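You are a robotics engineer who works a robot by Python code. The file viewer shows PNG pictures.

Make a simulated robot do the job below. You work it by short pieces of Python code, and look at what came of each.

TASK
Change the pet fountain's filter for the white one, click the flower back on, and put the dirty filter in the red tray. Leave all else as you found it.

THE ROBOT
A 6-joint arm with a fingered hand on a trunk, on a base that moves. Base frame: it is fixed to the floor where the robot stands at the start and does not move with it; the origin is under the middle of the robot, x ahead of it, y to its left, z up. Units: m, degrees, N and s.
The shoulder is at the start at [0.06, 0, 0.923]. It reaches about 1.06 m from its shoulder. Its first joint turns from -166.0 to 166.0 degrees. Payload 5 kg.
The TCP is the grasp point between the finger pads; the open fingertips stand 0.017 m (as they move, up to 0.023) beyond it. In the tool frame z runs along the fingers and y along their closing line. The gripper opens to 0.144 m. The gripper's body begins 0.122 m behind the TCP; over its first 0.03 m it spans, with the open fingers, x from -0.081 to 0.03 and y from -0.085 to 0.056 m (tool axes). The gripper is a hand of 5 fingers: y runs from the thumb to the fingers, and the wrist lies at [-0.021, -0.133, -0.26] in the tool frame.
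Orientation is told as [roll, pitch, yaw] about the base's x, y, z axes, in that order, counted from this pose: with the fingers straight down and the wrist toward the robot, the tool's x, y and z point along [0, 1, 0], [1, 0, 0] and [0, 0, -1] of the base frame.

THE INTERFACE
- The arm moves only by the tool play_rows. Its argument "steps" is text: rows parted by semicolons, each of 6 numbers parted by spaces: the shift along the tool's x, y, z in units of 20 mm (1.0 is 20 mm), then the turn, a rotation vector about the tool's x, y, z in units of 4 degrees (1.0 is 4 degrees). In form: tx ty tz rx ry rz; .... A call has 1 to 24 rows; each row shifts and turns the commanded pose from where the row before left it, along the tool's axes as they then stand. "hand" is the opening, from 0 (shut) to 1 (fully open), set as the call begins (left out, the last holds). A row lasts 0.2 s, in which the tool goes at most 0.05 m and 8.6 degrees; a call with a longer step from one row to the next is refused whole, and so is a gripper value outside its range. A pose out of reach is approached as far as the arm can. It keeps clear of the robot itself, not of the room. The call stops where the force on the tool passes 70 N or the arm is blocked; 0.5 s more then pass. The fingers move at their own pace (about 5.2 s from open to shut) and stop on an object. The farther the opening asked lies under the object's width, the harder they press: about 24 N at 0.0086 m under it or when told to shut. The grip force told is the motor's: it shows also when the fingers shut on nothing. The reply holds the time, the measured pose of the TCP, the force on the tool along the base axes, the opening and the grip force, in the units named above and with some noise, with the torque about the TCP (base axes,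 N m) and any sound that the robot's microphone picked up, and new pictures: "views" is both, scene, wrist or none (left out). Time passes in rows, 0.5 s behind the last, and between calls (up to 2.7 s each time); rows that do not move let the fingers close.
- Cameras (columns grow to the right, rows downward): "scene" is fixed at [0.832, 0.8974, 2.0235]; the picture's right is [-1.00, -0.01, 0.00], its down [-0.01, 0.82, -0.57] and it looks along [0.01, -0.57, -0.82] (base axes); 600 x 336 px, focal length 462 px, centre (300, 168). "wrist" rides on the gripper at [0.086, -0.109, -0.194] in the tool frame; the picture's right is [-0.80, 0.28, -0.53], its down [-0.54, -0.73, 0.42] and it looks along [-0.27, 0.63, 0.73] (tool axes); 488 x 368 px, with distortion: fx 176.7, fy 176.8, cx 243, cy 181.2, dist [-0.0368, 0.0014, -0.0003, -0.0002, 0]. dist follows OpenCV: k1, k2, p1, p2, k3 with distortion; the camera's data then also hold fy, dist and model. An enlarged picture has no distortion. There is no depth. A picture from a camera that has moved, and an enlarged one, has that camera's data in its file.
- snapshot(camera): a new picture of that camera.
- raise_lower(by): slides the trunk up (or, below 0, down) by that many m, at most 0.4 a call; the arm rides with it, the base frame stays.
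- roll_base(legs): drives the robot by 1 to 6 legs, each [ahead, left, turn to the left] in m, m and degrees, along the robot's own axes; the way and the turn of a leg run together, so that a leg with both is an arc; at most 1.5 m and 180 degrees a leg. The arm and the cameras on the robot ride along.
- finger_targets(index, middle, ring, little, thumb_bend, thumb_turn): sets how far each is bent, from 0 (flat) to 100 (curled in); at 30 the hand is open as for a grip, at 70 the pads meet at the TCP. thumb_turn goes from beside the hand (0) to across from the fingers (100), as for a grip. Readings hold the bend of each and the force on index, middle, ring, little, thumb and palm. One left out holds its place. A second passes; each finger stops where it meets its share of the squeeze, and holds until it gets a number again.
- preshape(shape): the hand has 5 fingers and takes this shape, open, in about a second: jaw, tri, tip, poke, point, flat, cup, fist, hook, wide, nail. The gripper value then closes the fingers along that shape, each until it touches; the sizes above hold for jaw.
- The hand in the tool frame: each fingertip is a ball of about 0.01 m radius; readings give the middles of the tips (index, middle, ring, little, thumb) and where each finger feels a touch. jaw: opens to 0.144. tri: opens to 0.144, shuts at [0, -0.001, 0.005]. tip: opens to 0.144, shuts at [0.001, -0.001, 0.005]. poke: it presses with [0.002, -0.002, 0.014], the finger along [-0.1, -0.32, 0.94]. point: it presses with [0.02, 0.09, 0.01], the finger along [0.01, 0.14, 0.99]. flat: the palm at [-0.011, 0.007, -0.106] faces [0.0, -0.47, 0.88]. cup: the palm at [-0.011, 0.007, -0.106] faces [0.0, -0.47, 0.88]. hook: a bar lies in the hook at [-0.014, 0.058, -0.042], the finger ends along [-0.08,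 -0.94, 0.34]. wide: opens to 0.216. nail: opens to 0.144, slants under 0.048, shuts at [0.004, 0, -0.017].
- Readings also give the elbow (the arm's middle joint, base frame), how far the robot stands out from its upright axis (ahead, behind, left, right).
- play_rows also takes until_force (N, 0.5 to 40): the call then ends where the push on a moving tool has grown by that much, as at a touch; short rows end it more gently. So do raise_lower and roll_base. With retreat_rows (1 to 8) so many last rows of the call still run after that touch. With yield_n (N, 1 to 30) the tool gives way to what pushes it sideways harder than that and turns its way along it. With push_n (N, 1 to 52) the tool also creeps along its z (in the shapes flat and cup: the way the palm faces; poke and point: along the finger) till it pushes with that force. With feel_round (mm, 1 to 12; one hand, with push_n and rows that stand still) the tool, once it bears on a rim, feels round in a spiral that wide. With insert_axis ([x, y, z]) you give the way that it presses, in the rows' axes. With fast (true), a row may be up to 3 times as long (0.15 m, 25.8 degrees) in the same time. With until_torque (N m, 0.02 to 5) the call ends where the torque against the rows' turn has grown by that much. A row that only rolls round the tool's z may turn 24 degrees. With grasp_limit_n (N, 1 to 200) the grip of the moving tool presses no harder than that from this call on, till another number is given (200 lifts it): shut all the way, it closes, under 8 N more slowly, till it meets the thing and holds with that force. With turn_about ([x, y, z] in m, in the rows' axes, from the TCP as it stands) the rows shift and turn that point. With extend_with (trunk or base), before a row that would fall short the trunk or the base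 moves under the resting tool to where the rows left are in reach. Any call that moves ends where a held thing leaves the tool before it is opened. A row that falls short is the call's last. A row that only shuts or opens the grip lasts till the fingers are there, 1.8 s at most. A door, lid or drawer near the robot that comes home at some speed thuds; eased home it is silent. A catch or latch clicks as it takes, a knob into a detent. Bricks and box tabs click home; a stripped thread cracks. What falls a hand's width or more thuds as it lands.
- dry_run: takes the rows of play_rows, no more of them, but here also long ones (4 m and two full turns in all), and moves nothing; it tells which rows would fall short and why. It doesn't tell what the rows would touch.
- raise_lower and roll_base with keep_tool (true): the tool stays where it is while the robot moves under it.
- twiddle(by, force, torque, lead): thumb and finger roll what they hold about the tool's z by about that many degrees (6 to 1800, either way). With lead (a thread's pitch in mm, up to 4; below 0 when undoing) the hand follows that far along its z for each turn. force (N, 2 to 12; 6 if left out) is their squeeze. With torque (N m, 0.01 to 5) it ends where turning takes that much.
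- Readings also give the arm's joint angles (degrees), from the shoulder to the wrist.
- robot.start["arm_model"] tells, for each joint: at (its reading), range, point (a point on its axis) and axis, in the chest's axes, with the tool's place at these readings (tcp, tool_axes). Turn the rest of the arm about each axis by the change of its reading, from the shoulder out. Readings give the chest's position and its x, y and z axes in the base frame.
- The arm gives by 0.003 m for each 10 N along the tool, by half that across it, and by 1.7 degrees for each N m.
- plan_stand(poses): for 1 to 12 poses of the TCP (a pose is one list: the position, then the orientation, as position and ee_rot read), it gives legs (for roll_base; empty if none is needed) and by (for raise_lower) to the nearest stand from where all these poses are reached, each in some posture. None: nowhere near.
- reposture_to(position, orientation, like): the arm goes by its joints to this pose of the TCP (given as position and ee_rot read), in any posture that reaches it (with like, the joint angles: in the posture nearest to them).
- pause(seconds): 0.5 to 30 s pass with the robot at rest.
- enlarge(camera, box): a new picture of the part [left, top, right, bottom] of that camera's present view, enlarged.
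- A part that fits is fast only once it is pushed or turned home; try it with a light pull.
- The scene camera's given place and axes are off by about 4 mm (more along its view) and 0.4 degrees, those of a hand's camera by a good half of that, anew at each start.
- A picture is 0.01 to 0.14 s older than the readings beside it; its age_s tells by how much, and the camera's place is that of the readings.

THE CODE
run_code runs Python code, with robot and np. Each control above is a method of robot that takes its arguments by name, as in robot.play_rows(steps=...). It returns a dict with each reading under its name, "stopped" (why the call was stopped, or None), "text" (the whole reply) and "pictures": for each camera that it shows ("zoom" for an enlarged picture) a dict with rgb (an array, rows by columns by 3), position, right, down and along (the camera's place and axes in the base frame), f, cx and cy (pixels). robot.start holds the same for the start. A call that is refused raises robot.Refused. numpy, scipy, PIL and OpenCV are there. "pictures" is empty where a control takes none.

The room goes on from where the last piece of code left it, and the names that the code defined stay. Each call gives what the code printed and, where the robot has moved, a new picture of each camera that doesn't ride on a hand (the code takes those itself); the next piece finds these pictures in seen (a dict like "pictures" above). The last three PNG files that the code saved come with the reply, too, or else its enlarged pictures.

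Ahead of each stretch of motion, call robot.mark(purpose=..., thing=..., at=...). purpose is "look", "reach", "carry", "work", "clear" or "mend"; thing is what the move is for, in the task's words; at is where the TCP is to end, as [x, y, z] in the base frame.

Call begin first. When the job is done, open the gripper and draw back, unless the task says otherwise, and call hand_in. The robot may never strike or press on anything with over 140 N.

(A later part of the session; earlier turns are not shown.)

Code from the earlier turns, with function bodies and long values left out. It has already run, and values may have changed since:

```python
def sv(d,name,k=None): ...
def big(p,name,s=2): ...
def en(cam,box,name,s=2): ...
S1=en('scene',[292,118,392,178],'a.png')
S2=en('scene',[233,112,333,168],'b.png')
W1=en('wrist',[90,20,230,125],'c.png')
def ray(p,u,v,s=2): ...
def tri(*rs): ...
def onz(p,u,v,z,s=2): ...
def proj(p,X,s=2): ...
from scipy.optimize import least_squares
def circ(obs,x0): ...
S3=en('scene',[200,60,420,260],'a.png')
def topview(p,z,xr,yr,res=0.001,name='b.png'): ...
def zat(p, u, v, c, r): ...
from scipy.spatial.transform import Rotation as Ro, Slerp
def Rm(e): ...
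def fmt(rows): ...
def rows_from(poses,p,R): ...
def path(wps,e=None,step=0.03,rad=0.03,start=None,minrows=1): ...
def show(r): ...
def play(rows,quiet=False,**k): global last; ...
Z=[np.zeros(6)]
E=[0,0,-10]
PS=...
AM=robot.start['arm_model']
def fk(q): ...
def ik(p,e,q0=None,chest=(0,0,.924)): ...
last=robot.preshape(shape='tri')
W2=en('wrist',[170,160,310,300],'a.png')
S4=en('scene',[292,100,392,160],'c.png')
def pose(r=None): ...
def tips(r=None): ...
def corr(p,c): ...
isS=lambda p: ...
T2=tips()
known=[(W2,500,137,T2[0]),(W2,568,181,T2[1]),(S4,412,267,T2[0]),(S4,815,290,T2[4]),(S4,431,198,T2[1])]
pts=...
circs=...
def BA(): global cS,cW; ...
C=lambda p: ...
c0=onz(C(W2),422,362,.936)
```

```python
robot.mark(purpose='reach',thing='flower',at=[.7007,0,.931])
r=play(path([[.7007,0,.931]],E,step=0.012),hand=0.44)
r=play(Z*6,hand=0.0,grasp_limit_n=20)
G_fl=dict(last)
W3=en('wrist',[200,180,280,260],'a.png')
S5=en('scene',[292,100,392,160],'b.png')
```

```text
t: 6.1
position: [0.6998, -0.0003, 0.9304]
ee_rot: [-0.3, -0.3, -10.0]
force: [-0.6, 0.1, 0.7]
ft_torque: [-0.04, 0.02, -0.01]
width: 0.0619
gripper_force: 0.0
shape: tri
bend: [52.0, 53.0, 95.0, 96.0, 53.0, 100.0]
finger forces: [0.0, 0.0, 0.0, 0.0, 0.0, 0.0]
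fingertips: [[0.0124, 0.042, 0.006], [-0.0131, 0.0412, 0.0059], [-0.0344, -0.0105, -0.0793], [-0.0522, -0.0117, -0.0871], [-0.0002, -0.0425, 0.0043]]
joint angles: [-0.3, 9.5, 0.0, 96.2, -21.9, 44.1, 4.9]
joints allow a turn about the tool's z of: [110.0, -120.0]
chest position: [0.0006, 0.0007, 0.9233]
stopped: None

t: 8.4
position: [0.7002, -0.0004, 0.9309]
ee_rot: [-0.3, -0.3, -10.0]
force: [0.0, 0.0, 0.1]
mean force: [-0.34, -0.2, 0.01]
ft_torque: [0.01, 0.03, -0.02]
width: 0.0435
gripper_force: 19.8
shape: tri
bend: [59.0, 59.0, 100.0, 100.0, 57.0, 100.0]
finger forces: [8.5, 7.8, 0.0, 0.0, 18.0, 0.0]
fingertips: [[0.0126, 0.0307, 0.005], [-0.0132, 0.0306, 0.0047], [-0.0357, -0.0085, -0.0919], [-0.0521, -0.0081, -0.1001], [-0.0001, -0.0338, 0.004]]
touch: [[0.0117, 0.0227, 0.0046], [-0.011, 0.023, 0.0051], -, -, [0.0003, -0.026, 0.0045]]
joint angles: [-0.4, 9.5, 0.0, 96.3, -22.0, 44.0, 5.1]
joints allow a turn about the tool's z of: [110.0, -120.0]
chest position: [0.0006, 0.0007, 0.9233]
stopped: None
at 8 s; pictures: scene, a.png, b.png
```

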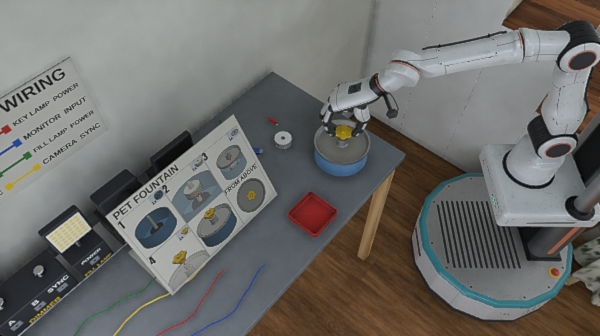

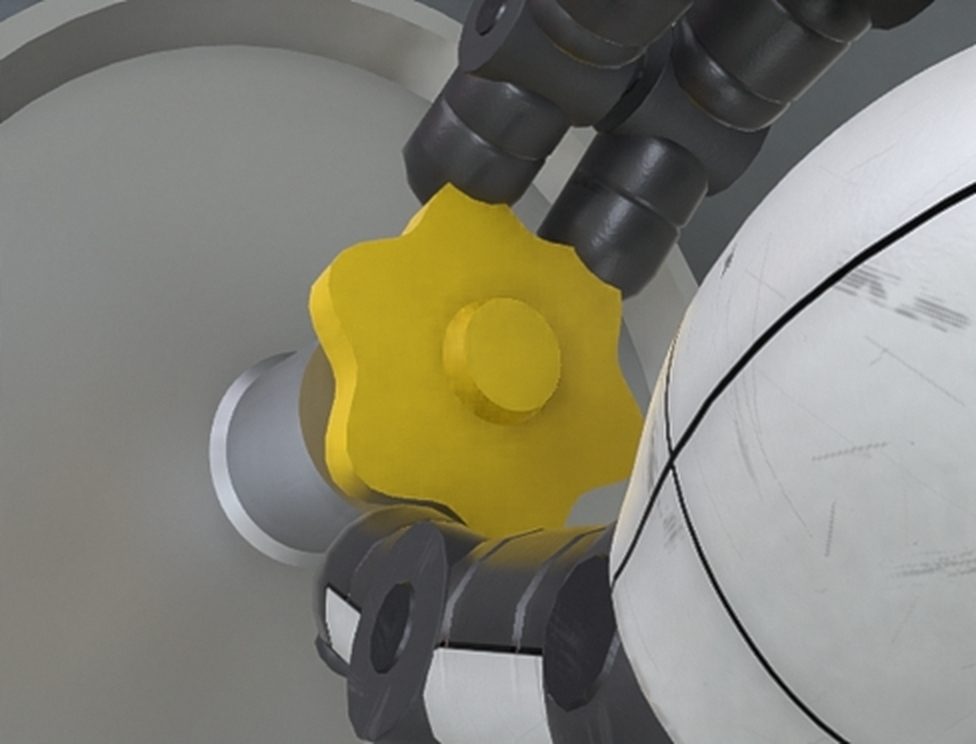

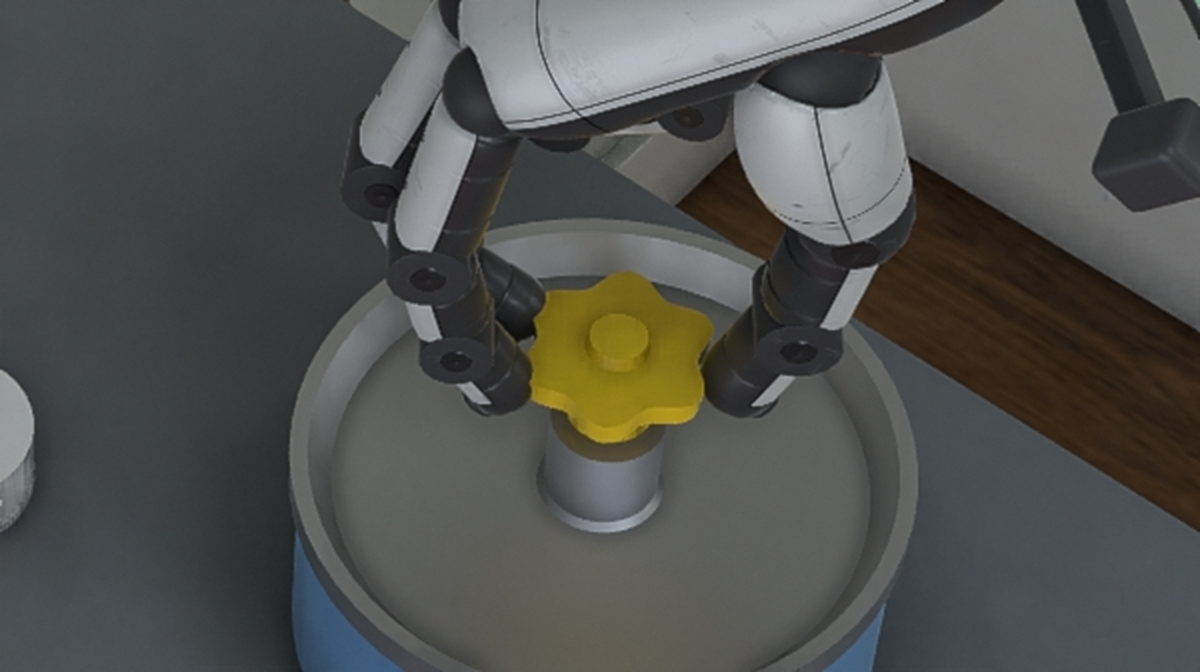

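```python
robot.mark(purpose='work',thing='flower',at=[.7002,-.0004,.957])
def line(d,n):
    p,R=pose(); return [np.r_[R.T@np.array(d,float)/n/0.02,0,0,0]]*n
r=play(line([0,0,.026],8),until_force=25)
W4=en('wrist',[200,180,280,260],'a.png')
S6=en('scene',[292,100,392,180],'b.png')
```

```text
t: 10.5
position: [0.6998, 0.0005, 0.9567]
ee_rot: [-0.3, -0.3, -10.0]
force: [0.5, -1.2, -0.8]
ft_torque: [0.0, 0.04, 0.0]
width: 0.0435
gripper_force: 19.9
shape: tri
bend: [59.0, 59.0, 100.0, 100.0, 57.0, 100.0]
finger forces: [8.8, 8.2, 0.0, 0.1, 17.9, 0.0]
fingertips: [[0.0126, 0.0307, 0.005], [-0.0132, 0.0306, 0.0047], [-0.0358, -0.0073, -0.0933], [-0.0521, -0.0081, -0.1001], [-0.0001, -0.0338, 0.004]]
touch: [[0.0109, 0.0223, 0.0058], [-0.0107, 0.0229, 0.0057], -, -, [0.0005, -0.0256, 0.0038]]
joint angles: [-0.4, 8.9, 0.0, 93.5, -22.3, 47.9, 3.0]
joints allow a turn about the tool's z of: [100.0, -110.0]
chest position: [0.0006, 0.0007, 0.9233]
heard: pop
stopped: None
at 11 s; pictures: scene, a.png, b.png
```

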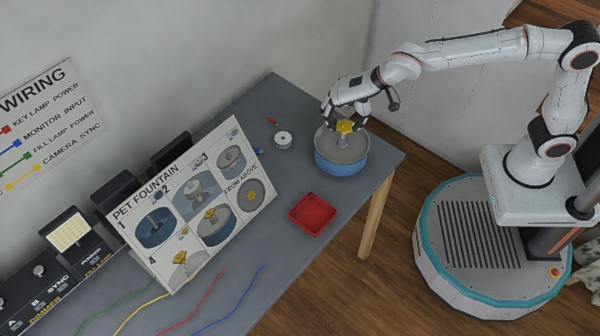

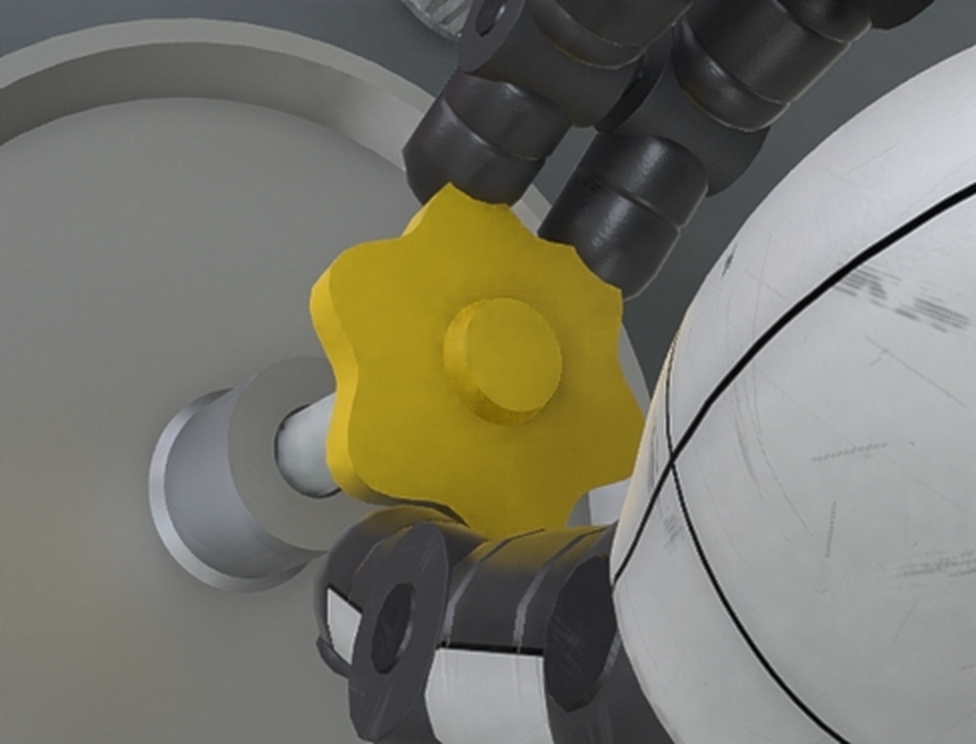

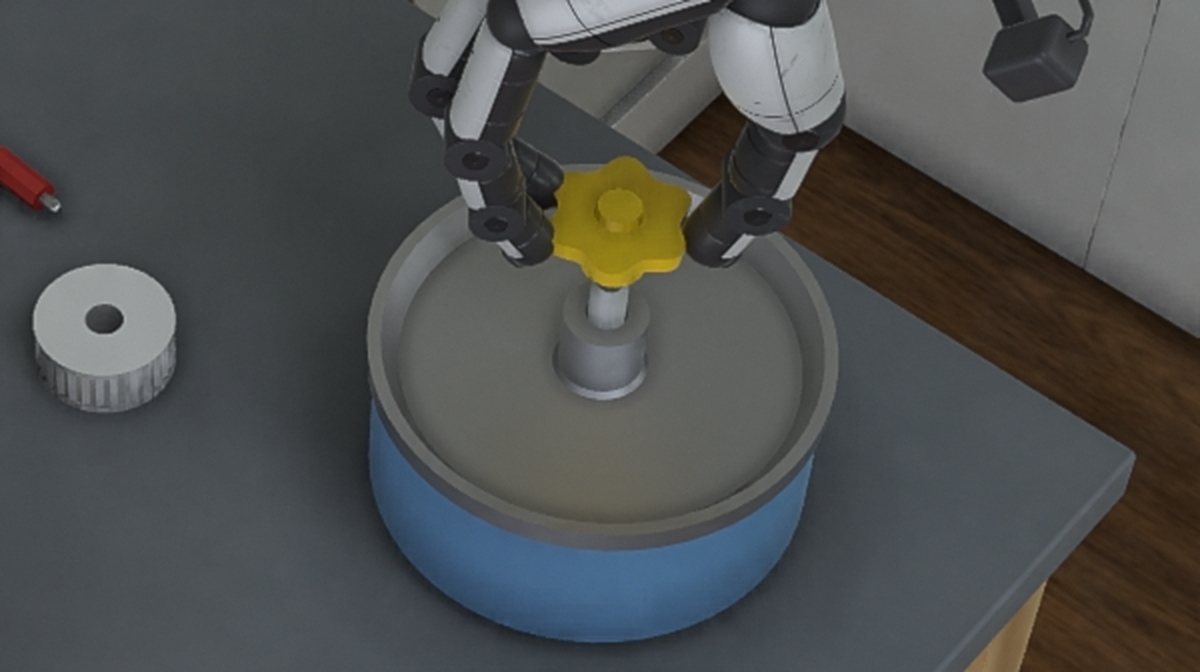

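```python
robot.mark(purpose='carry',thing='flower',at=[.853,.06,.828])
r=play(path([[.6998,.0005,.972],[.853,.06,.965],[.853,.06,.843]],E,step=0.035,rad=0.05))
r=play(line([0,0,-.024],10),until_force=2.5)
W5=en('wrist',[170,150,310,290],'a.png')
S7=en('scene',[250,110,370,210],'b.png')
```

```text
t: 13.3
position: [0.8545, 0.0594, 0.8446]
ee_rot: [0.0, 0.1, -10.0]
force: [-0.6, -0.6, -0.5]
ft_torque: [-0.02, -0.02, 0.02]
width: 0.0435
gripper_force: 20.1
shape: tri
bend: [59.0, 59.0, 100.0, 100.0, 57.0, 100.0]
finger forces: [8.8, 8.1, 0.0, 0.0, 17.9, 0.0]
fingertips: [[0.0126, 0.0307, 0.005], [-0.0132, 0.0306, 0.0047], [-0.0358, -0.0073, -0.0933], [-0.0521, -0.0081, -0.1001], [-0.0001, -0.0338, 0.004]]
touch: [[0.0105, 0.0232, 0.0051], [-0.011, 0.0238, 0.0047], -, -, [0.0008, -0.0254, 0.0042]]
joint angles: [-5.3, 39.3, 0.0, 65.2, -26.3, 47.0, 10.8]
joints allow a turn about the tool's z of: [50.0, -60.0]
chest position: [0.0015, 0.0008, 0.9228]
stopped: None

t: 15.7
position: [0.8533, 0.0599, 0.8275]
ee_rot: [0.0, 0.1, -10.0]
force: [0.0, -0.4, 1.2]
ft_torque: [0.01, -0.02, -0.04]
width: 0.0435
gripper_force: 19.9
shape: tri
bend: [59.0, 59.0, 100.0, 100.0, 57.0, 100.0]
finger forces: [10.1, 8.9, 0.1, 0.1, 18.2, 0.0]
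fingertips: [[0.0125, 0.0302, 0.0057], [-0.0132, 0.0306, 0.0047], [-0.0342, -0.0056, -0.0927], [-0.0521, -0.0081, -0.1001], [-0.0001, -0.0338, 0.004]]
touch: [[0.0104, 0.023, 0.0041], [-0.0113, 0.0234, 0.0046], -, -, [0.0012, -0.0258, 0.0041]]
joint angles: [-5.4, 39.8, 0.0, 66.9, -26.4, 44.5, 12.5]
joints allow a turn about the tool's z of: [60.0, -70.0]
chest position: [0.0014, 0.0008, 0.9228]
stopped in row 10: the force on the tool changed by as much as was asked; the commanded pose now lies on the row's line, as far along as the tool got
stopped: stopped in row 10: the force on the tool changed by as much as was asked; the commanded pose now lies on the row's line, as far along as the tool got
at 16 s; pictures: scene, a.png, b.png
```

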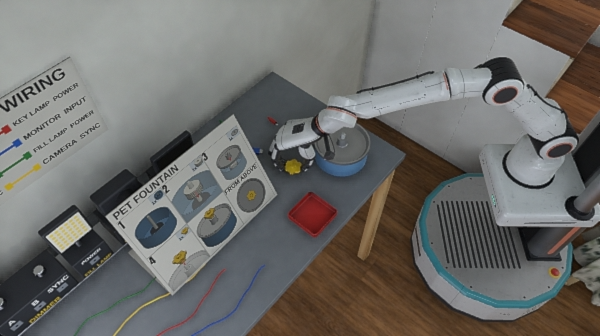

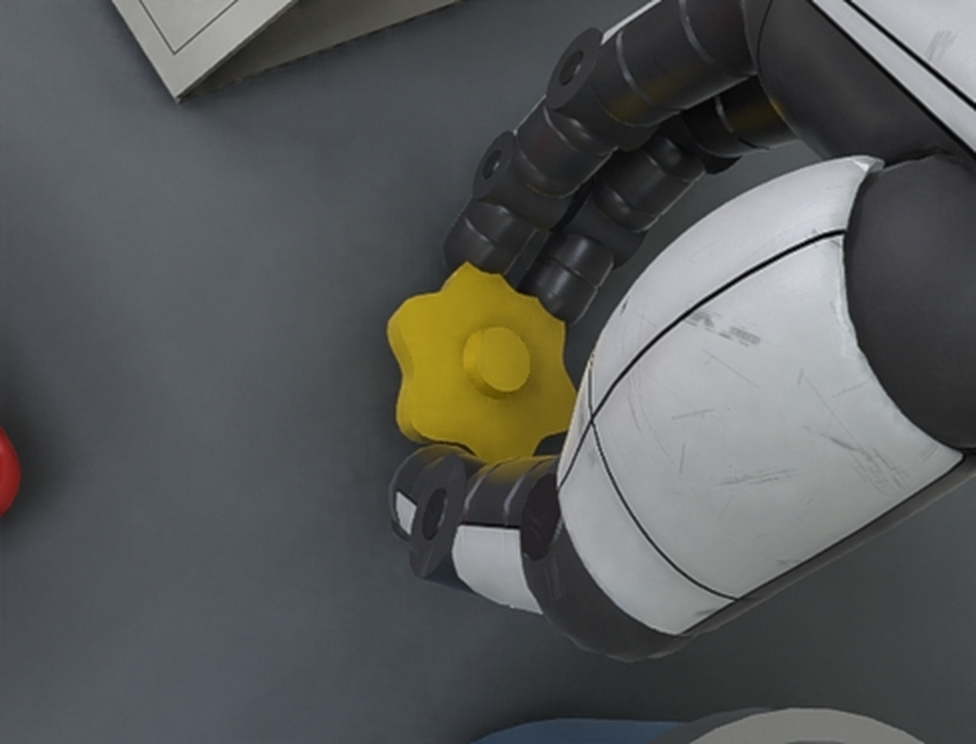

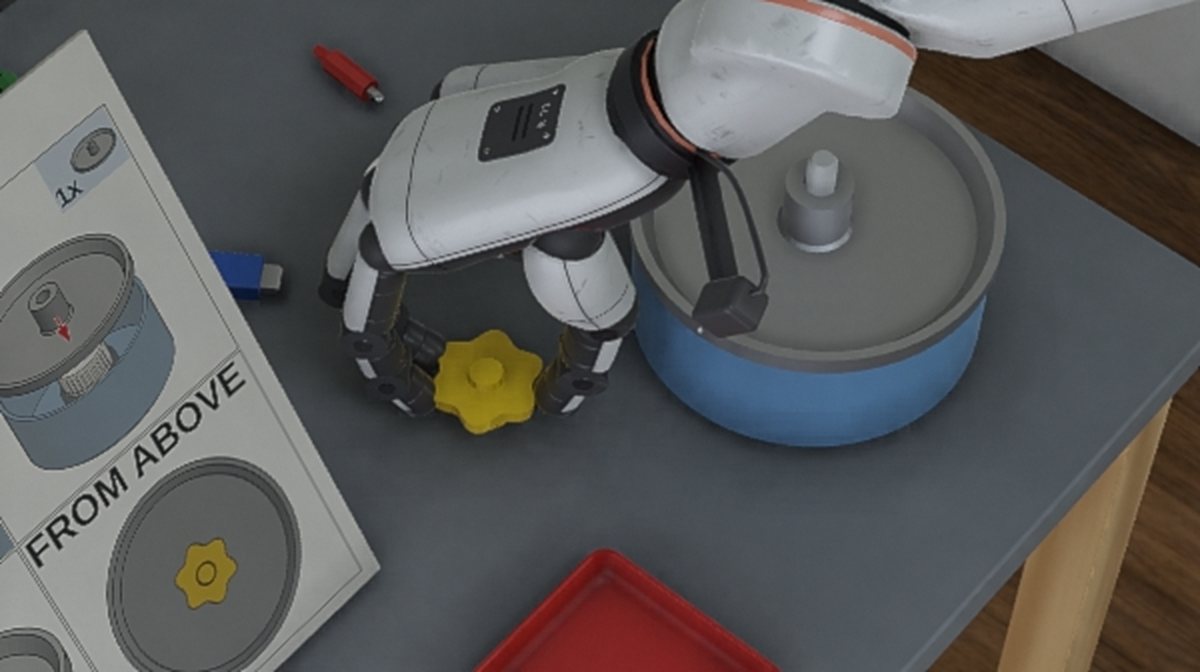

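```python
P_fl=dict(last)
robot.mark(purpose='clear',thing='flower',at=[.853,.06,.828])
r=play(Z*2,hand=0.44)
robot.mark(purpose='reach',thing="pet fountain's lid",at=[.6995,0,.893])
r=play(path([[.853,.06,.955],[.6997,0,.965],[.6997,0,.893]],E,step=0.035,rad=0.045))
W6=en('wrist',[200,180,280,260],'a.png')
S8=en('scene',[270,110,390,190],'b.png')
```

```text
t: 17.4
position: [0.8532, 0.0599, 0.8271]
ee_rot: [0.0, 0.1, -10.0]
force: [-0.5, -0.9, -0.4]
mean force: [0.23, 0.24, 0.37]
ft_torque: [-0.01, 0.04, -0.03]
width: 0.0632
gripper_force: 0.0
shape: tri
bend: [53.0, 53.0, 95.0, 96.0, 52.0, 100.0]
finger forces: [0.1, 0.0, 0.1, 0.0, 0.1, 0.0]
fingertips: [[0.0118, 0.0414, 0.0062], [-0.0129, 0.0408, 0.0059], [-0.0351, -0.0104, -0.0789], [-0.0511, -0.0108, -0.0878], [-0.0003, -0.044, 0.0045]]
joint angles: [-5.4, 39.8, 0.0, 66.9, -26.4, 44.5, 12.5]
joints allow a turn about the tool's z of: [60.0, -70.0]
chest position: [0.0015, 0.0008, 0.9228]
stopped: None

t: 20.5
position: [0.6994, -0.0001, 0.8908]
ee_rot: [0.1, 0.1, -10.0]
force: [-0.6, -0.8, -0.8]
ft_torque: [0.0, -0.02, 0.01]
width: 0.0632
gripper_force: 0.0
shape: tri
bend: [53.0, 53.0, 95.0, 96.0, 52.0, 100.0]
finger forces: [0.0, 0.1, 0.0, 0.1, 0.1, 0.1]
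fingertips: [[0.0118, 0.0414, 0.0062], [-0.0127, 0.0418, 0.0056], [-0.0348, -0.0093, -0.0784], [-0.0512, -0.0127, -0.0874], [-0.0003, -0.044, 0.0045]]
joint angles: [-0.1, 11.3, 0.0, 99.7, -20.7, 38.4, 7.4]
joints allow a turn about the tool's z of: [120.0, -120.0]
chest position: [0.0016, 0.0007, 0.923]
stopped: None
at 20 s; pictures: scene, a.png, b.png
```

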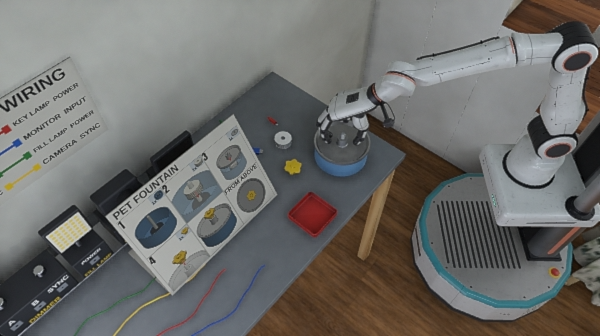

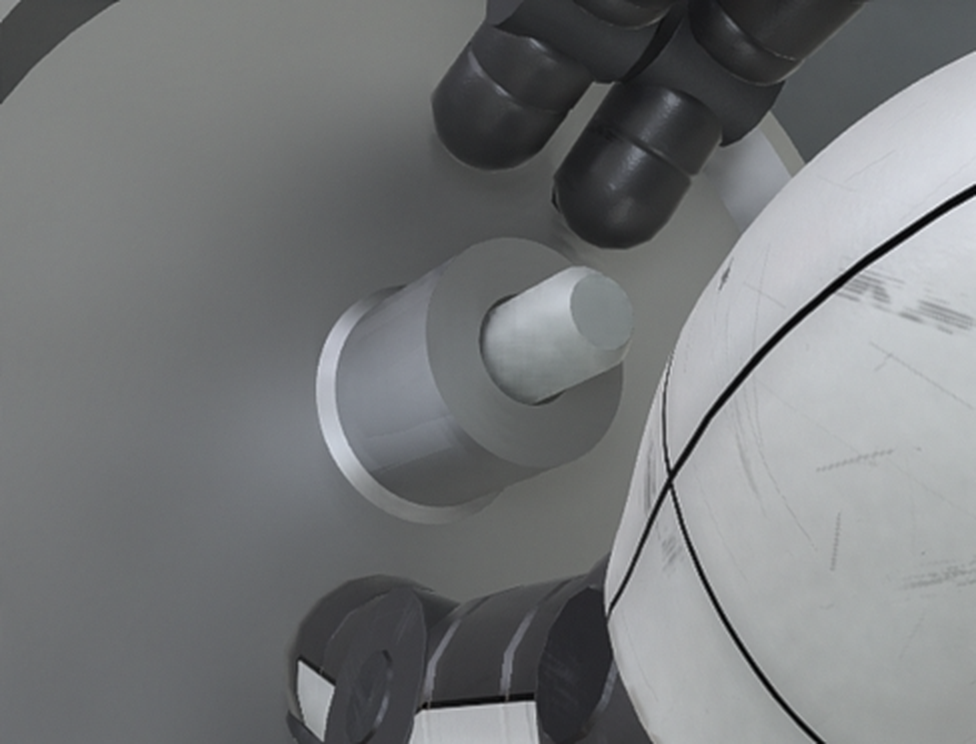

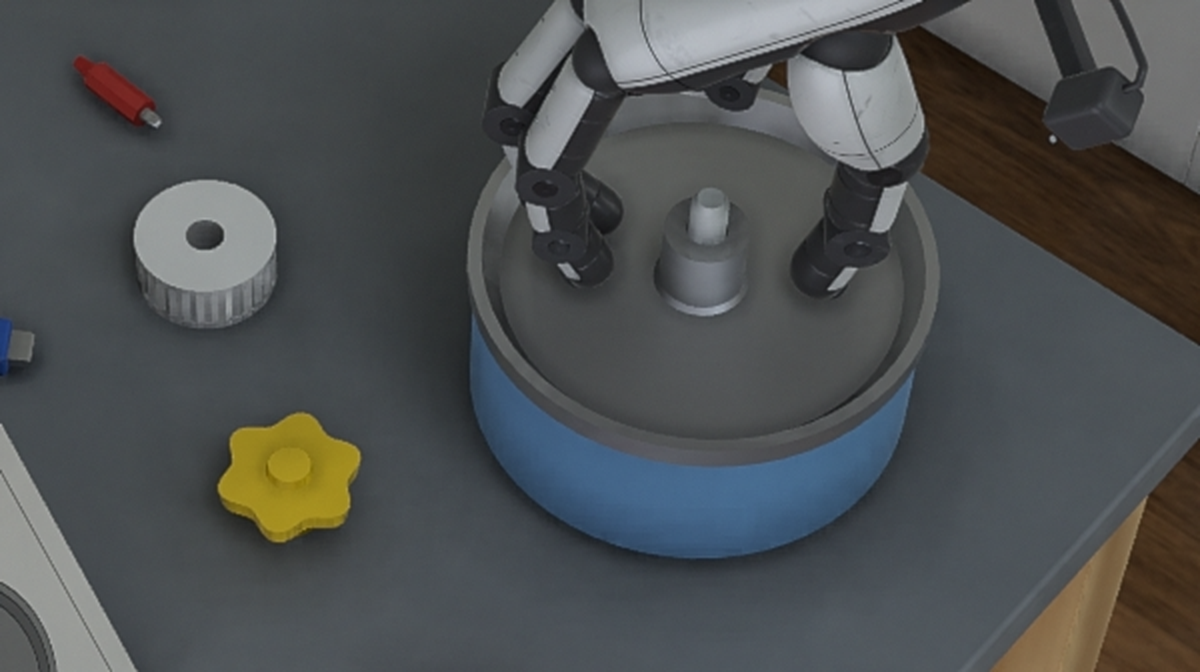

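```python
print('tube top',tri(ray(C(W6),602,311),ray(C(S8),711,198)),'hub top',tri(ray(C(W6),524,352),ray(C(S8),707,229)))
r=play(Z*7,hand=0.0,grasp_limit_n=20)
G_lid=dict(last)
W7=en('wrist',[200,180,280,260],'a.png')
S9=en('scene',[292,110,392,180],'b.png')
```

```text
tube top (array([0.6991, 0.0007, 0.9184]), [0.0009, 0.0009]) hub top (array([0.6989, 0.0007, 0.8999]), [0.0011, 0.0011])
t: 23.9
position: [0.6993, -0.0, 0.8909]
ee_rot: [0.1, 0.0, -9.9]
force: [-0.3, 0.0, -0.3]
mean force: [-0.14, 0.12, 0.1]
ft_torque: [0.01, 0.02, 0.0]
width: 0.0228
gripper_force: 14.1
shape: tri
bend: [65.0, 65.0, 100.0, 100.0, 63.0, 100.0]
finger forces: [4.9, 6.9, 0.1, 0.0, 12.7, 0.0]
fingertips: [[0.0124, 0.02, 0.0053], [-0.0127, 0.0202, 0.0054], [-0.035, -0.0076, -0.0932], [-0.052, -0.008, -0.1001], [-0.0001, -0.0229, 0.0035]]
touch: [[0.0083, 0.0138, 0.0048], [-0.009, 0.0117, 0.0057], -, -, [0.001, -0.0148, 0.0036]]
joint angles: [-0.1, 11.2, 0.0, 99.7, -20.7, 38.3, 7.4]
joints allow a turn about the tool's z of: [120.0, -120.0]
chest position: [0.0016, 0.0007, 0.923]
stopped: None
at 24 s; pictures: scene, a.png, b.png
```

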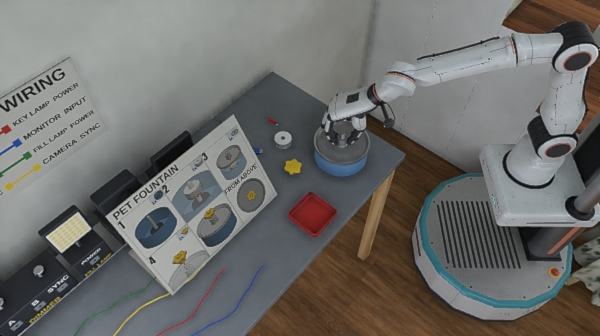

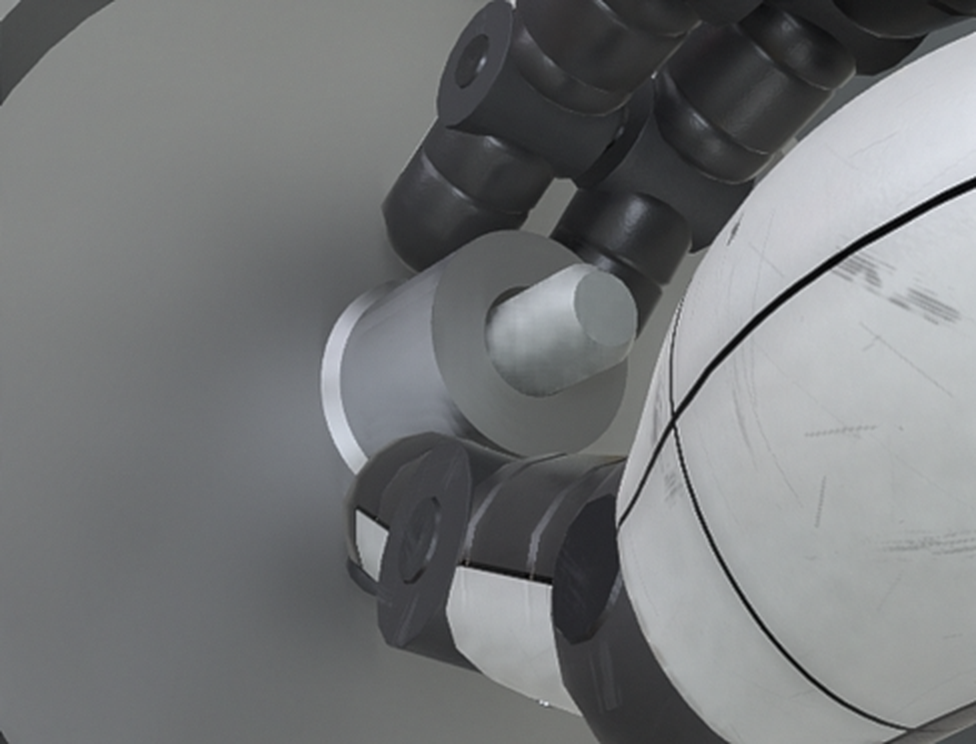

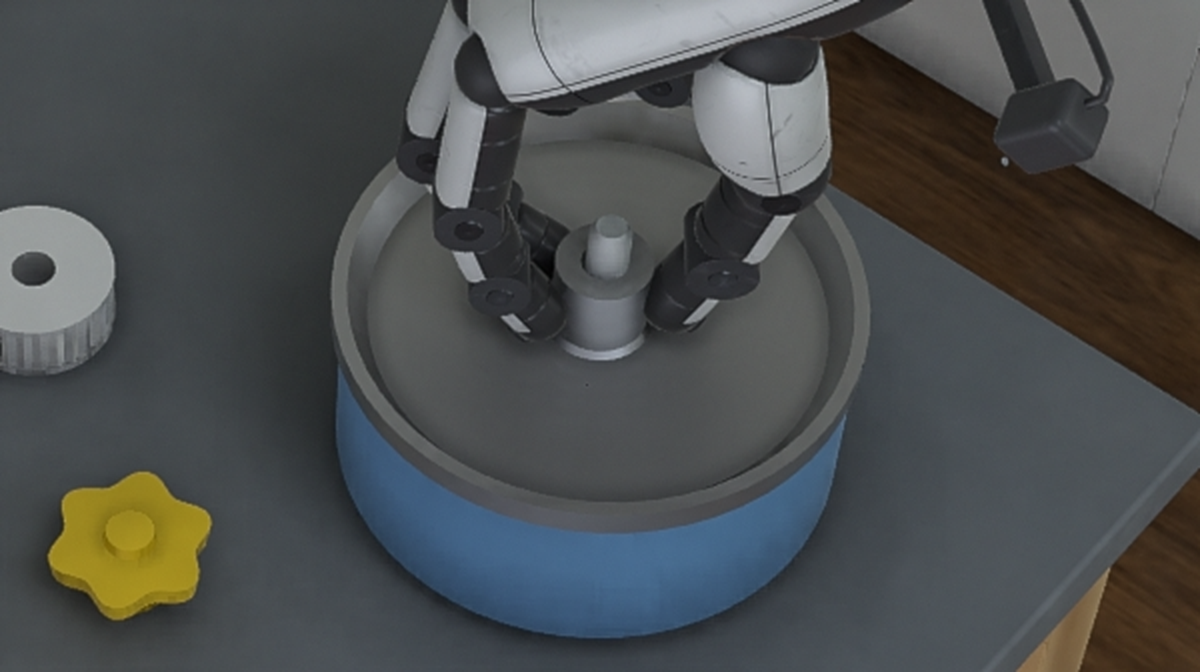

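```python
robot.mark(purpose='carry',thing="pet fountain's lid",at=[.6993,0,.963])
r=play(line([0,0,.072],15),until_force=10)
W8=en('wrist',[200,180,280,260],'a.png')
S10=en('scene',[250,80,400,190],'b.png')
cs=C(S3)
A=onz(cs,919,315,.8);B=onz(cs,474,39,.8);print('edge',A,B)
plug=[onz(C(S2),535,152,.805),onz(C(S2),418,62,.805),onz(C(S2),525,120,.808)];print(plug)
n=np.array([-(B-A)[1],(B-A)[0]]);n/=np.linalg.norm(n)
for c in [(.815,-.19),(.81,-.18),(.80,-.175),(.82,-.2)]:
    c=np.array(c);print(c,'edge',(c-A[:2])@n,'plug',min(np.linalg.norm(c-q[:2]) for q in plug),'filter',np.linalg.norm(c-[.888,-.054]),'bowl',np.linalg.norm(c-[.6995,0]))
```

```text
t: 27.3
position: [0.6995, -0.0, 0.9638]
ee_rot: [0.1, 0.0, -9.9]
force: [-0.6, 0.4, -2.0]
ft_torque: [-0.01, -0.02, 0.0]
width: 0.0215
gripper_force: 20.3
shape: tri
bend: [65.0, 65.0, 100.0, 100.0, 63.0, 100.0]
finger forces: [7.7, 10.7, 0.1, 0.0, 18.0, 0.0]
fingertips: [[0.0124, 0.02, 0.0053], [-0.0124, 0.0181, 0.0063], [-0.0361, -0.0056, -0.0932], [-0.0529, -0.0083, -0.1005], [0.0008, -0.0232, 0.0032]]
touch: [[0.0074, 0.014, 0.0049], [-0.0093, 0.0135, 0.0059], -, -, [0.0004, -0.0134, 0.0043]]
joint angles: [-0.2, 8.9, 0.0, 92.3, -21.9, 49.6, 1.8]
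joints allow a turn about the tool's z of: [100.0, -110.0]
chest position: [0.0016, 0.0007, 0.923]
stopped: None

edge [ 0.4847 -0.0143  0.8   ] [ 0.939  -0.3921  0.8   ]
[array([ 0.9096, -0.128 ,  0.805 ]), array([ 0.9447, -0.1613,  0.805 ]), array([ 0.9127, -0.1374,  0.808 ])]
[ 0.815 -0.19 ] edge 0.07610417403662574 plug 0.11099115774160395 filter 0.15435349040433136 bowl 0.22235163592831958
[ 0.81 -0.18] edge 0.08059687341919071 plug 0.11121277314892444 filter 0.1481890684227416 bowl 0.21121138700363673
[ 0.8   -0.175] edge 0.07804826198593154 plug 0.11883217040615816 filter 0.14961617559608986 bowl 0.20180498011694362
[ 0.82 -0.2 ] edge 0.07161147465406088 plug 0.11189188211022759 filter 0.16105899540230598 bowl 0.23349571730547863
at 27 s; pictures: scene, a.png, b.png
```

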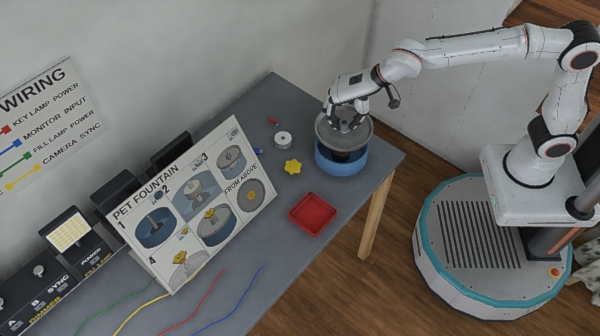

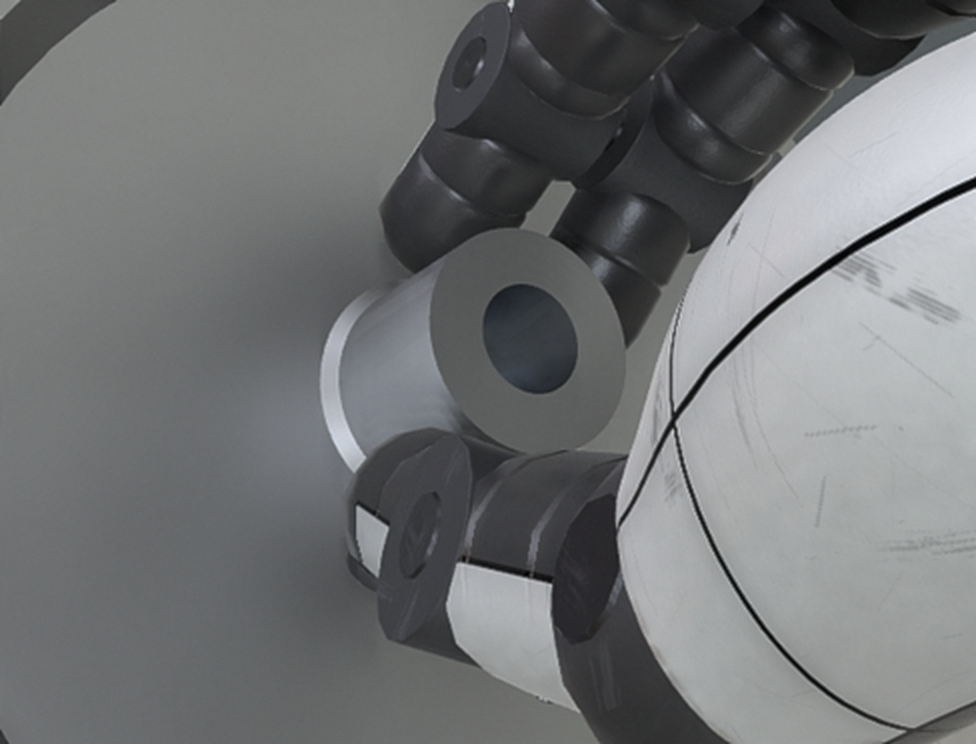

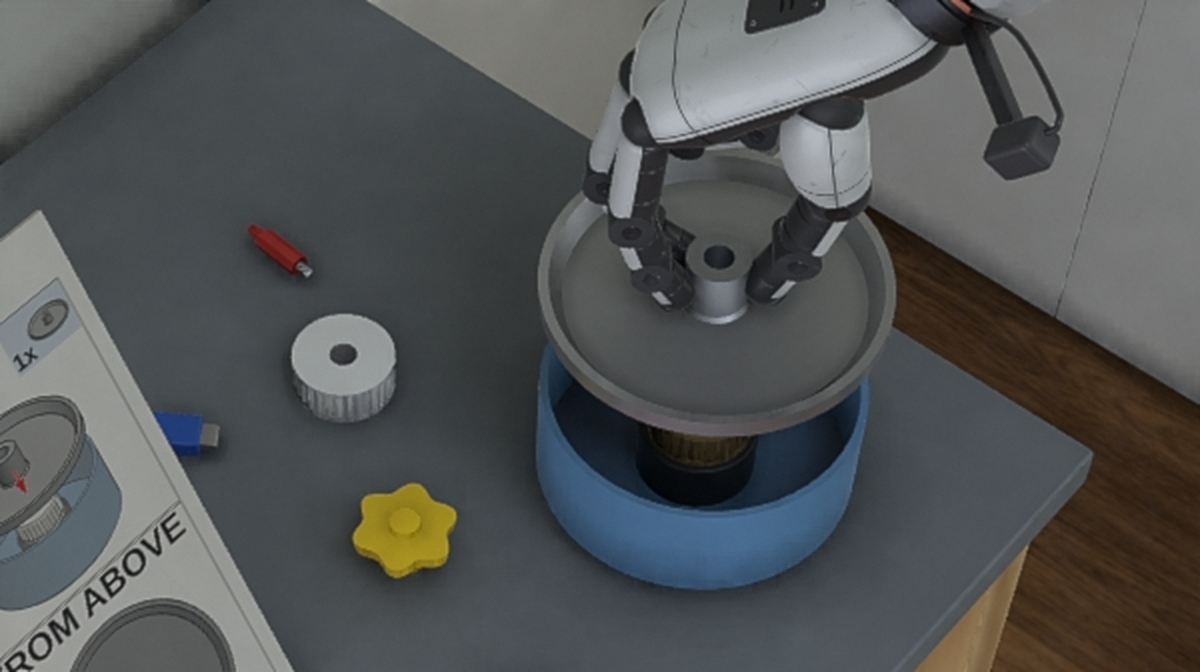

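```python
robot.mark(purpose='carry',thing="pet fountain's lid",at=[.808,-.173,.825])
r=play(path([[.808,-.173,.968],[.808,-.173,.843]],E,step=0.032,rad=0.04))
r=play(line([0,0,-.027],12),until_force=3.5)
W9=en('wrist',[200,180,280,260],'a.png')
S11=en('scene',[250,80,400,190],'b.png')
S12=en('scene',[292,120,392,180],'c.png')
```

```text
t: 31.1
position: [0.8083, -0.1739, 0.8439]
ee_rot: [0.1, 0.0, -9.9]
force: [-0.5, 0.6, -0.8]
ft_torque: [0.01, 0.02, -0.01]
width: 0.0215
gripper_force: 19.3
shape: tri
bend: [65.0, 65.0, 100.0, 100.0, 63.0, 100.0]
finger forces: [7.7, 10.8, 0.0, 0.0, 17.9, 0.0]
fingertips: [[0.0124, 0.02, 0.0053], [-0.0124, 0.0181, 0.0063], [-0.0361, -0.0056, -0.0932], [-0.0529, -0.0083, -0.1005], [0.0008, -0.0232, 0.0032]]
touch: [[0.0081, 0.0139, 0.0046], [-0.0091, 0.0129, 0.0057], -, -, [0.0008, -0.0133, 0.004]]
joint angles: [15.8, 34.6, 0.0, 72.9, -4.6, 41.6, -20.4]
joints allow a turn about the tool's z of: [80.0, -60.0]
chest position: [0.0009, 0.0004, 0.9232]
stopped: None

t: 33.8
position: [0.8092, -0.1719, 0.8244]
ee_rot: [0.1, 0.0, -9.9]
force: [-0.6, -0.1, -1.8]
ft_torque: [0.01, -0.05, 0.0]
width: 0.0213
gripper_force: 20.3
shape: tri
bend: [65.0, 65.0, 100.0, 100.0, 63.0, 100.0]
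finger forces: [8.2, 10.9, 0.0, 0.0, 18.5, 0.1]
fingertips: [[0.013, 0.019, 0.0051], [-0.0124, 0.0189, 0.0049], [-0.0361, -0.0056, -0.0932], [-0.0529, -0.0083, -0.1005], [-0.0005, -0.0228, 0.0043]]
touch: [[0.0089, 0.0138, 0.0055], [-0.0097, 0.013, 0.005], -, -, [0.0007, -0.015, 0.0039]]
joint angles: [15.6, 35.4, 0.0, 74.3, -3.7, 39.0, -19.8]
joints allow a turn about the tool's z of: [80.0, -60.0]
chest position: [0.0008, 0.0004, 0.9232]
stopped in row 11: the force on the tool changed by as much as was asked; the commanded pose now lies on the row's line, as far along as the tool got
stopped: stopped in row 11: the force on the tool changed by as much as was asked; the commanded pose now lies on the row's line, as far along as the tool got
at 34 s; pictures: scene, a.png, b.png, c.png
```

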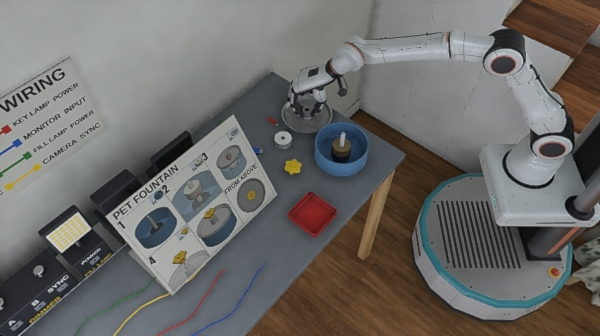

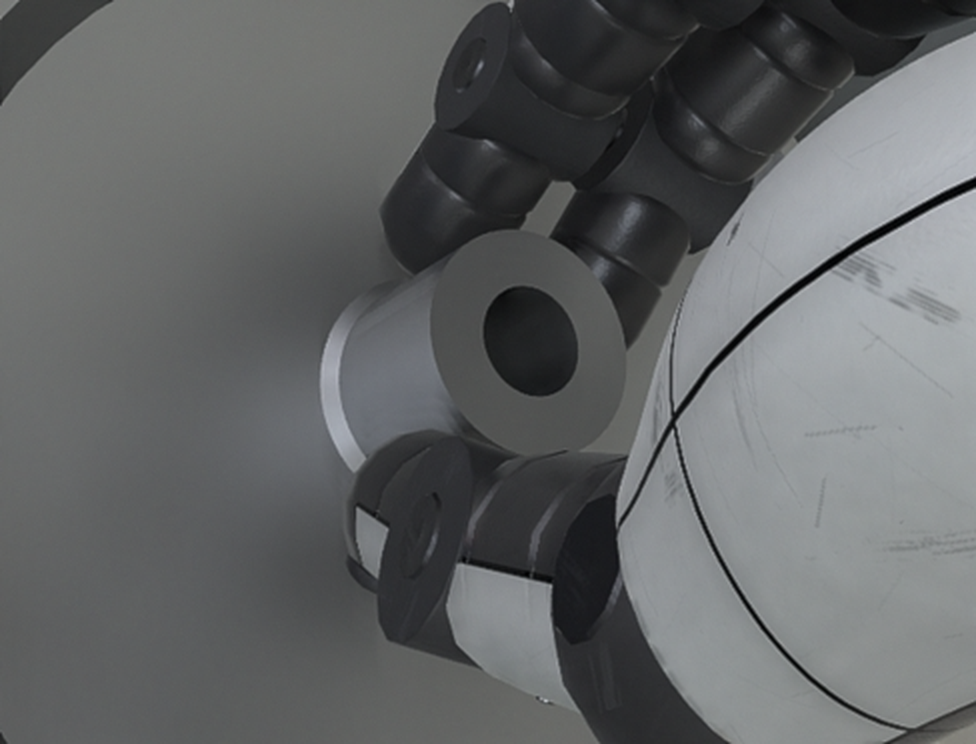

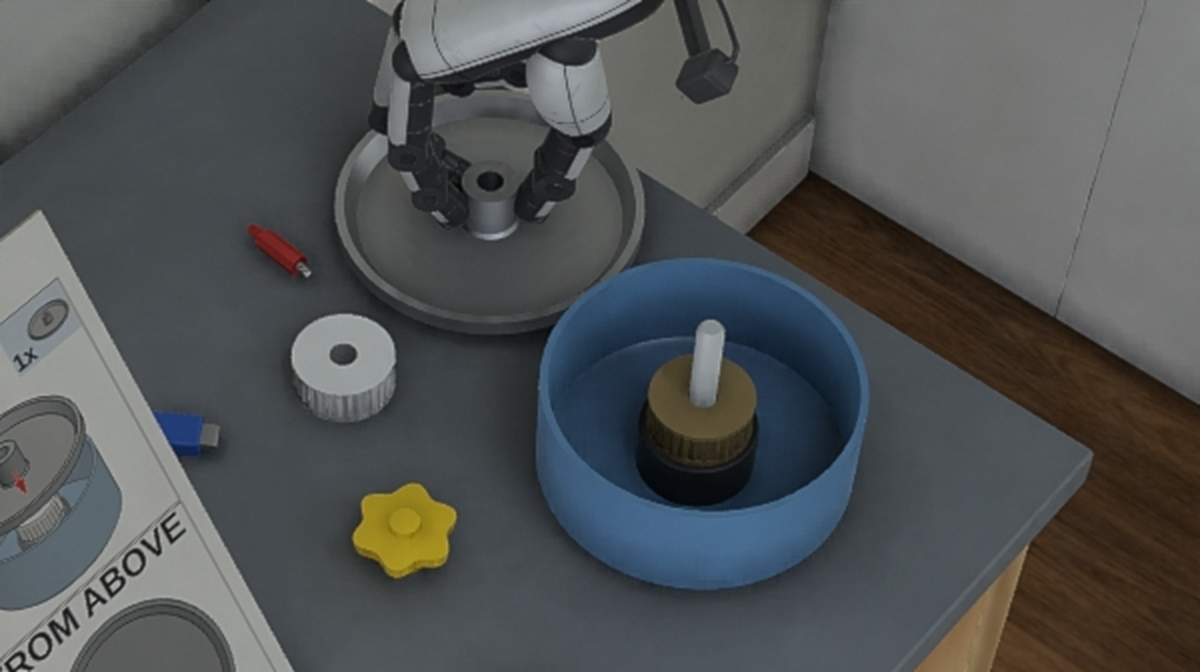

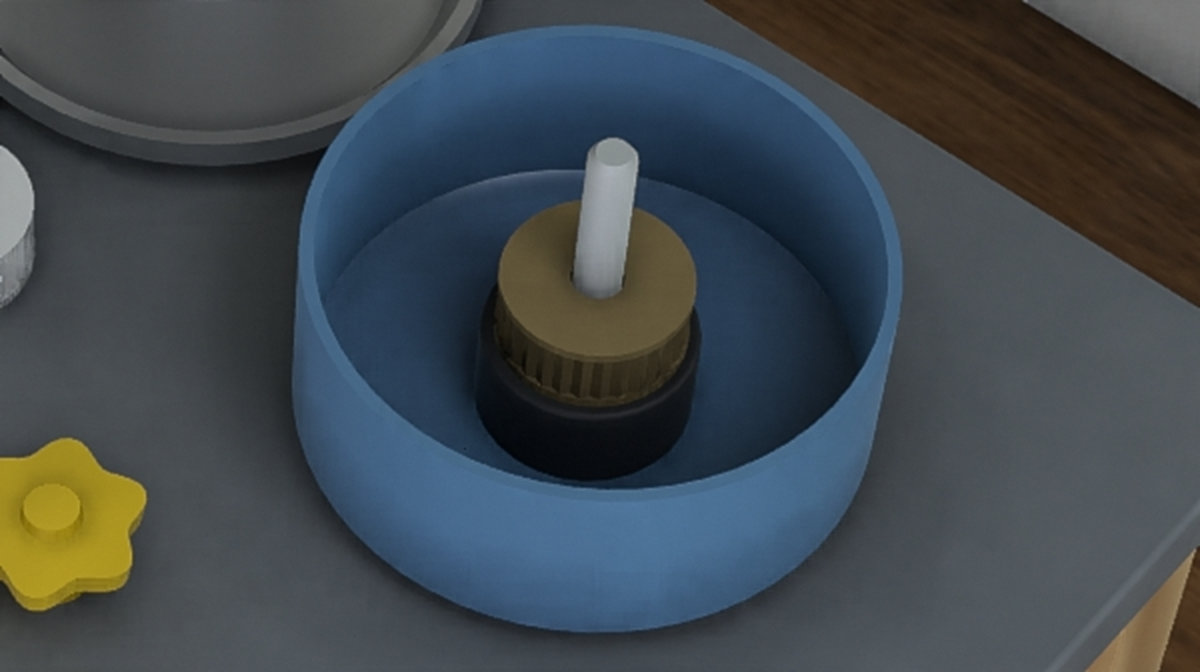

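```python
c=C(S12)
t=onz(c,613,152,.9184);print(t)
for z in (.855,.858,.861,.864): print(z,onz(c,597,279,z),onz(c,499,279,z),onz(c,696,279,z))
print(zat(c,594,399,t[:2],.0283),zat(c,600,498,t[:2],.084))
for u,v in [(603,440),(695,510),(617,590),(525,517)]: print(onz(C(S3),u,v,.82))
print(onz(C(S2),600,311,.825))
```

```text
[ 0.6994 -0.0004  0.9184]
0.855 [ 0.6984 -0.0053  0.855 ] [ 0.7264 -0.0048  0.855 ] [ 0.6702 -0.0058  0.855 ]
0.858 [ 0.6988 -0.003   0.858 ] [ 0.7266 -0.0025  0.858 ] [ 0.6706 -0.0034  0.858 ]
0.861 [ 0.6991 -0.0007  0.861 ] [ 0.7269 -0.0002  0.861 ] [ 0.671  -0.0011  0.861 ]
0.864 [0.6994 0.0017 0.864 ] [0.7272 0.0021 0.864 ] [0.6714 0.0012 0.864 ]
(array([0.6996, 0.0279, 0.8424]), np.True_) (array([0.7027, 0.0836, 0.8725]), np.True_)
[0.7964 0.1476 0.82  ]
[0.7151 0.2193 0.82  ]
[0.7849 0.2987 0.82  ]
[0.8655 0.2286 0.82  ]
[ 0.8882 -0.0544  0.825 ]
at 34 s; pictures: none, as the robot has not moved
```

```python
P_lid=dict(last)
robot.mark(purpose='clear',thing="pet fountain's lid",at=[.809,-.172,.824])
r=play(Z*1,hand=0.5)
robot.mark(purpose='reach',thing='dirty filter',at=[.6994,0,.8565])
r=play(path([[.809,-.172,.945],[.6994,0,.965],[.6994,0,.8565]],E,step=0.035,rad=0.045))
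W10=en('wrist',[200,180,280,260],'a.png')
S13=en('scene',[270,90,390,190],'b.png')
```

```text
t: 35.6
position: [0.809, -0.172, 0.8243]
ee_rot: [0.1, 0.0, -9.9]
force: [-0.1, 0.5, 0.7]
mean force: [0.07, -0.03, -0.12]
ft_torque: [-0.04, -0.05, -0.01]
width: 0.0708
gripper_force: 0.0
shape: tri
bend: [50.0, 50.0, 95.0, 96.0, 50.0, 100.0]
finger forces: [0.0, 0.1, 0.0, 0.0, 0.1, 0.1]
fingertips: [[0.0138, 0.0447, 0.0055], [-0.0134, 0.0459, 0.0064], [-0.0355, -0.0101, -0.0793], [-0.0509, -0.0108, -0.0883], [0.0001, -0.0477, 0.0053]]
joint angles: [15.6, 35.4, 0.0, 74.3, -3.7, 39.0, -19.8]
joints allow a turn about the tool's z of: [80.0, -60.0]
chest position: [0.0008, 0.0004, 0.9232]
stopped: None

t: 39.3
position: [0.6991, 0.0031, 0.8565]
ee_rot: [-0.1, 0.1, -10.0]
force: [-0.2, 0.4, -0.2]
ft_torque: [-0.06, -0.07, 0.0]
width: 0.0709
gripper_force: 0.0
shape: tri
bend: [50.0, 50.0, 95.0, 96.0, 50.0, 100.0]
finger forces: [0.1, 0.0, 0.0, 0.1, 0.1, 0.0]
fingertips: [[0.0138, 0.0447, 0.0055], [-0.0134, 0.0459, 0.0064], [-0.0355, -0.0101, -0.0793], [-0.0509, -0.0108, -0.0883], [-0.0001, -0.0472, 0.0047]]
joint angles: [-0.5, 12.9, 0.0, 102.6, -21.7, 33.4, 11.5]
joints allow a turn about the tool's z of: [120.0, 0.0]
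chest position: [0.0009, -0.0001, 0.9233]
stopped: None
at 39 s; pictures: scene, a.png, b.png
```

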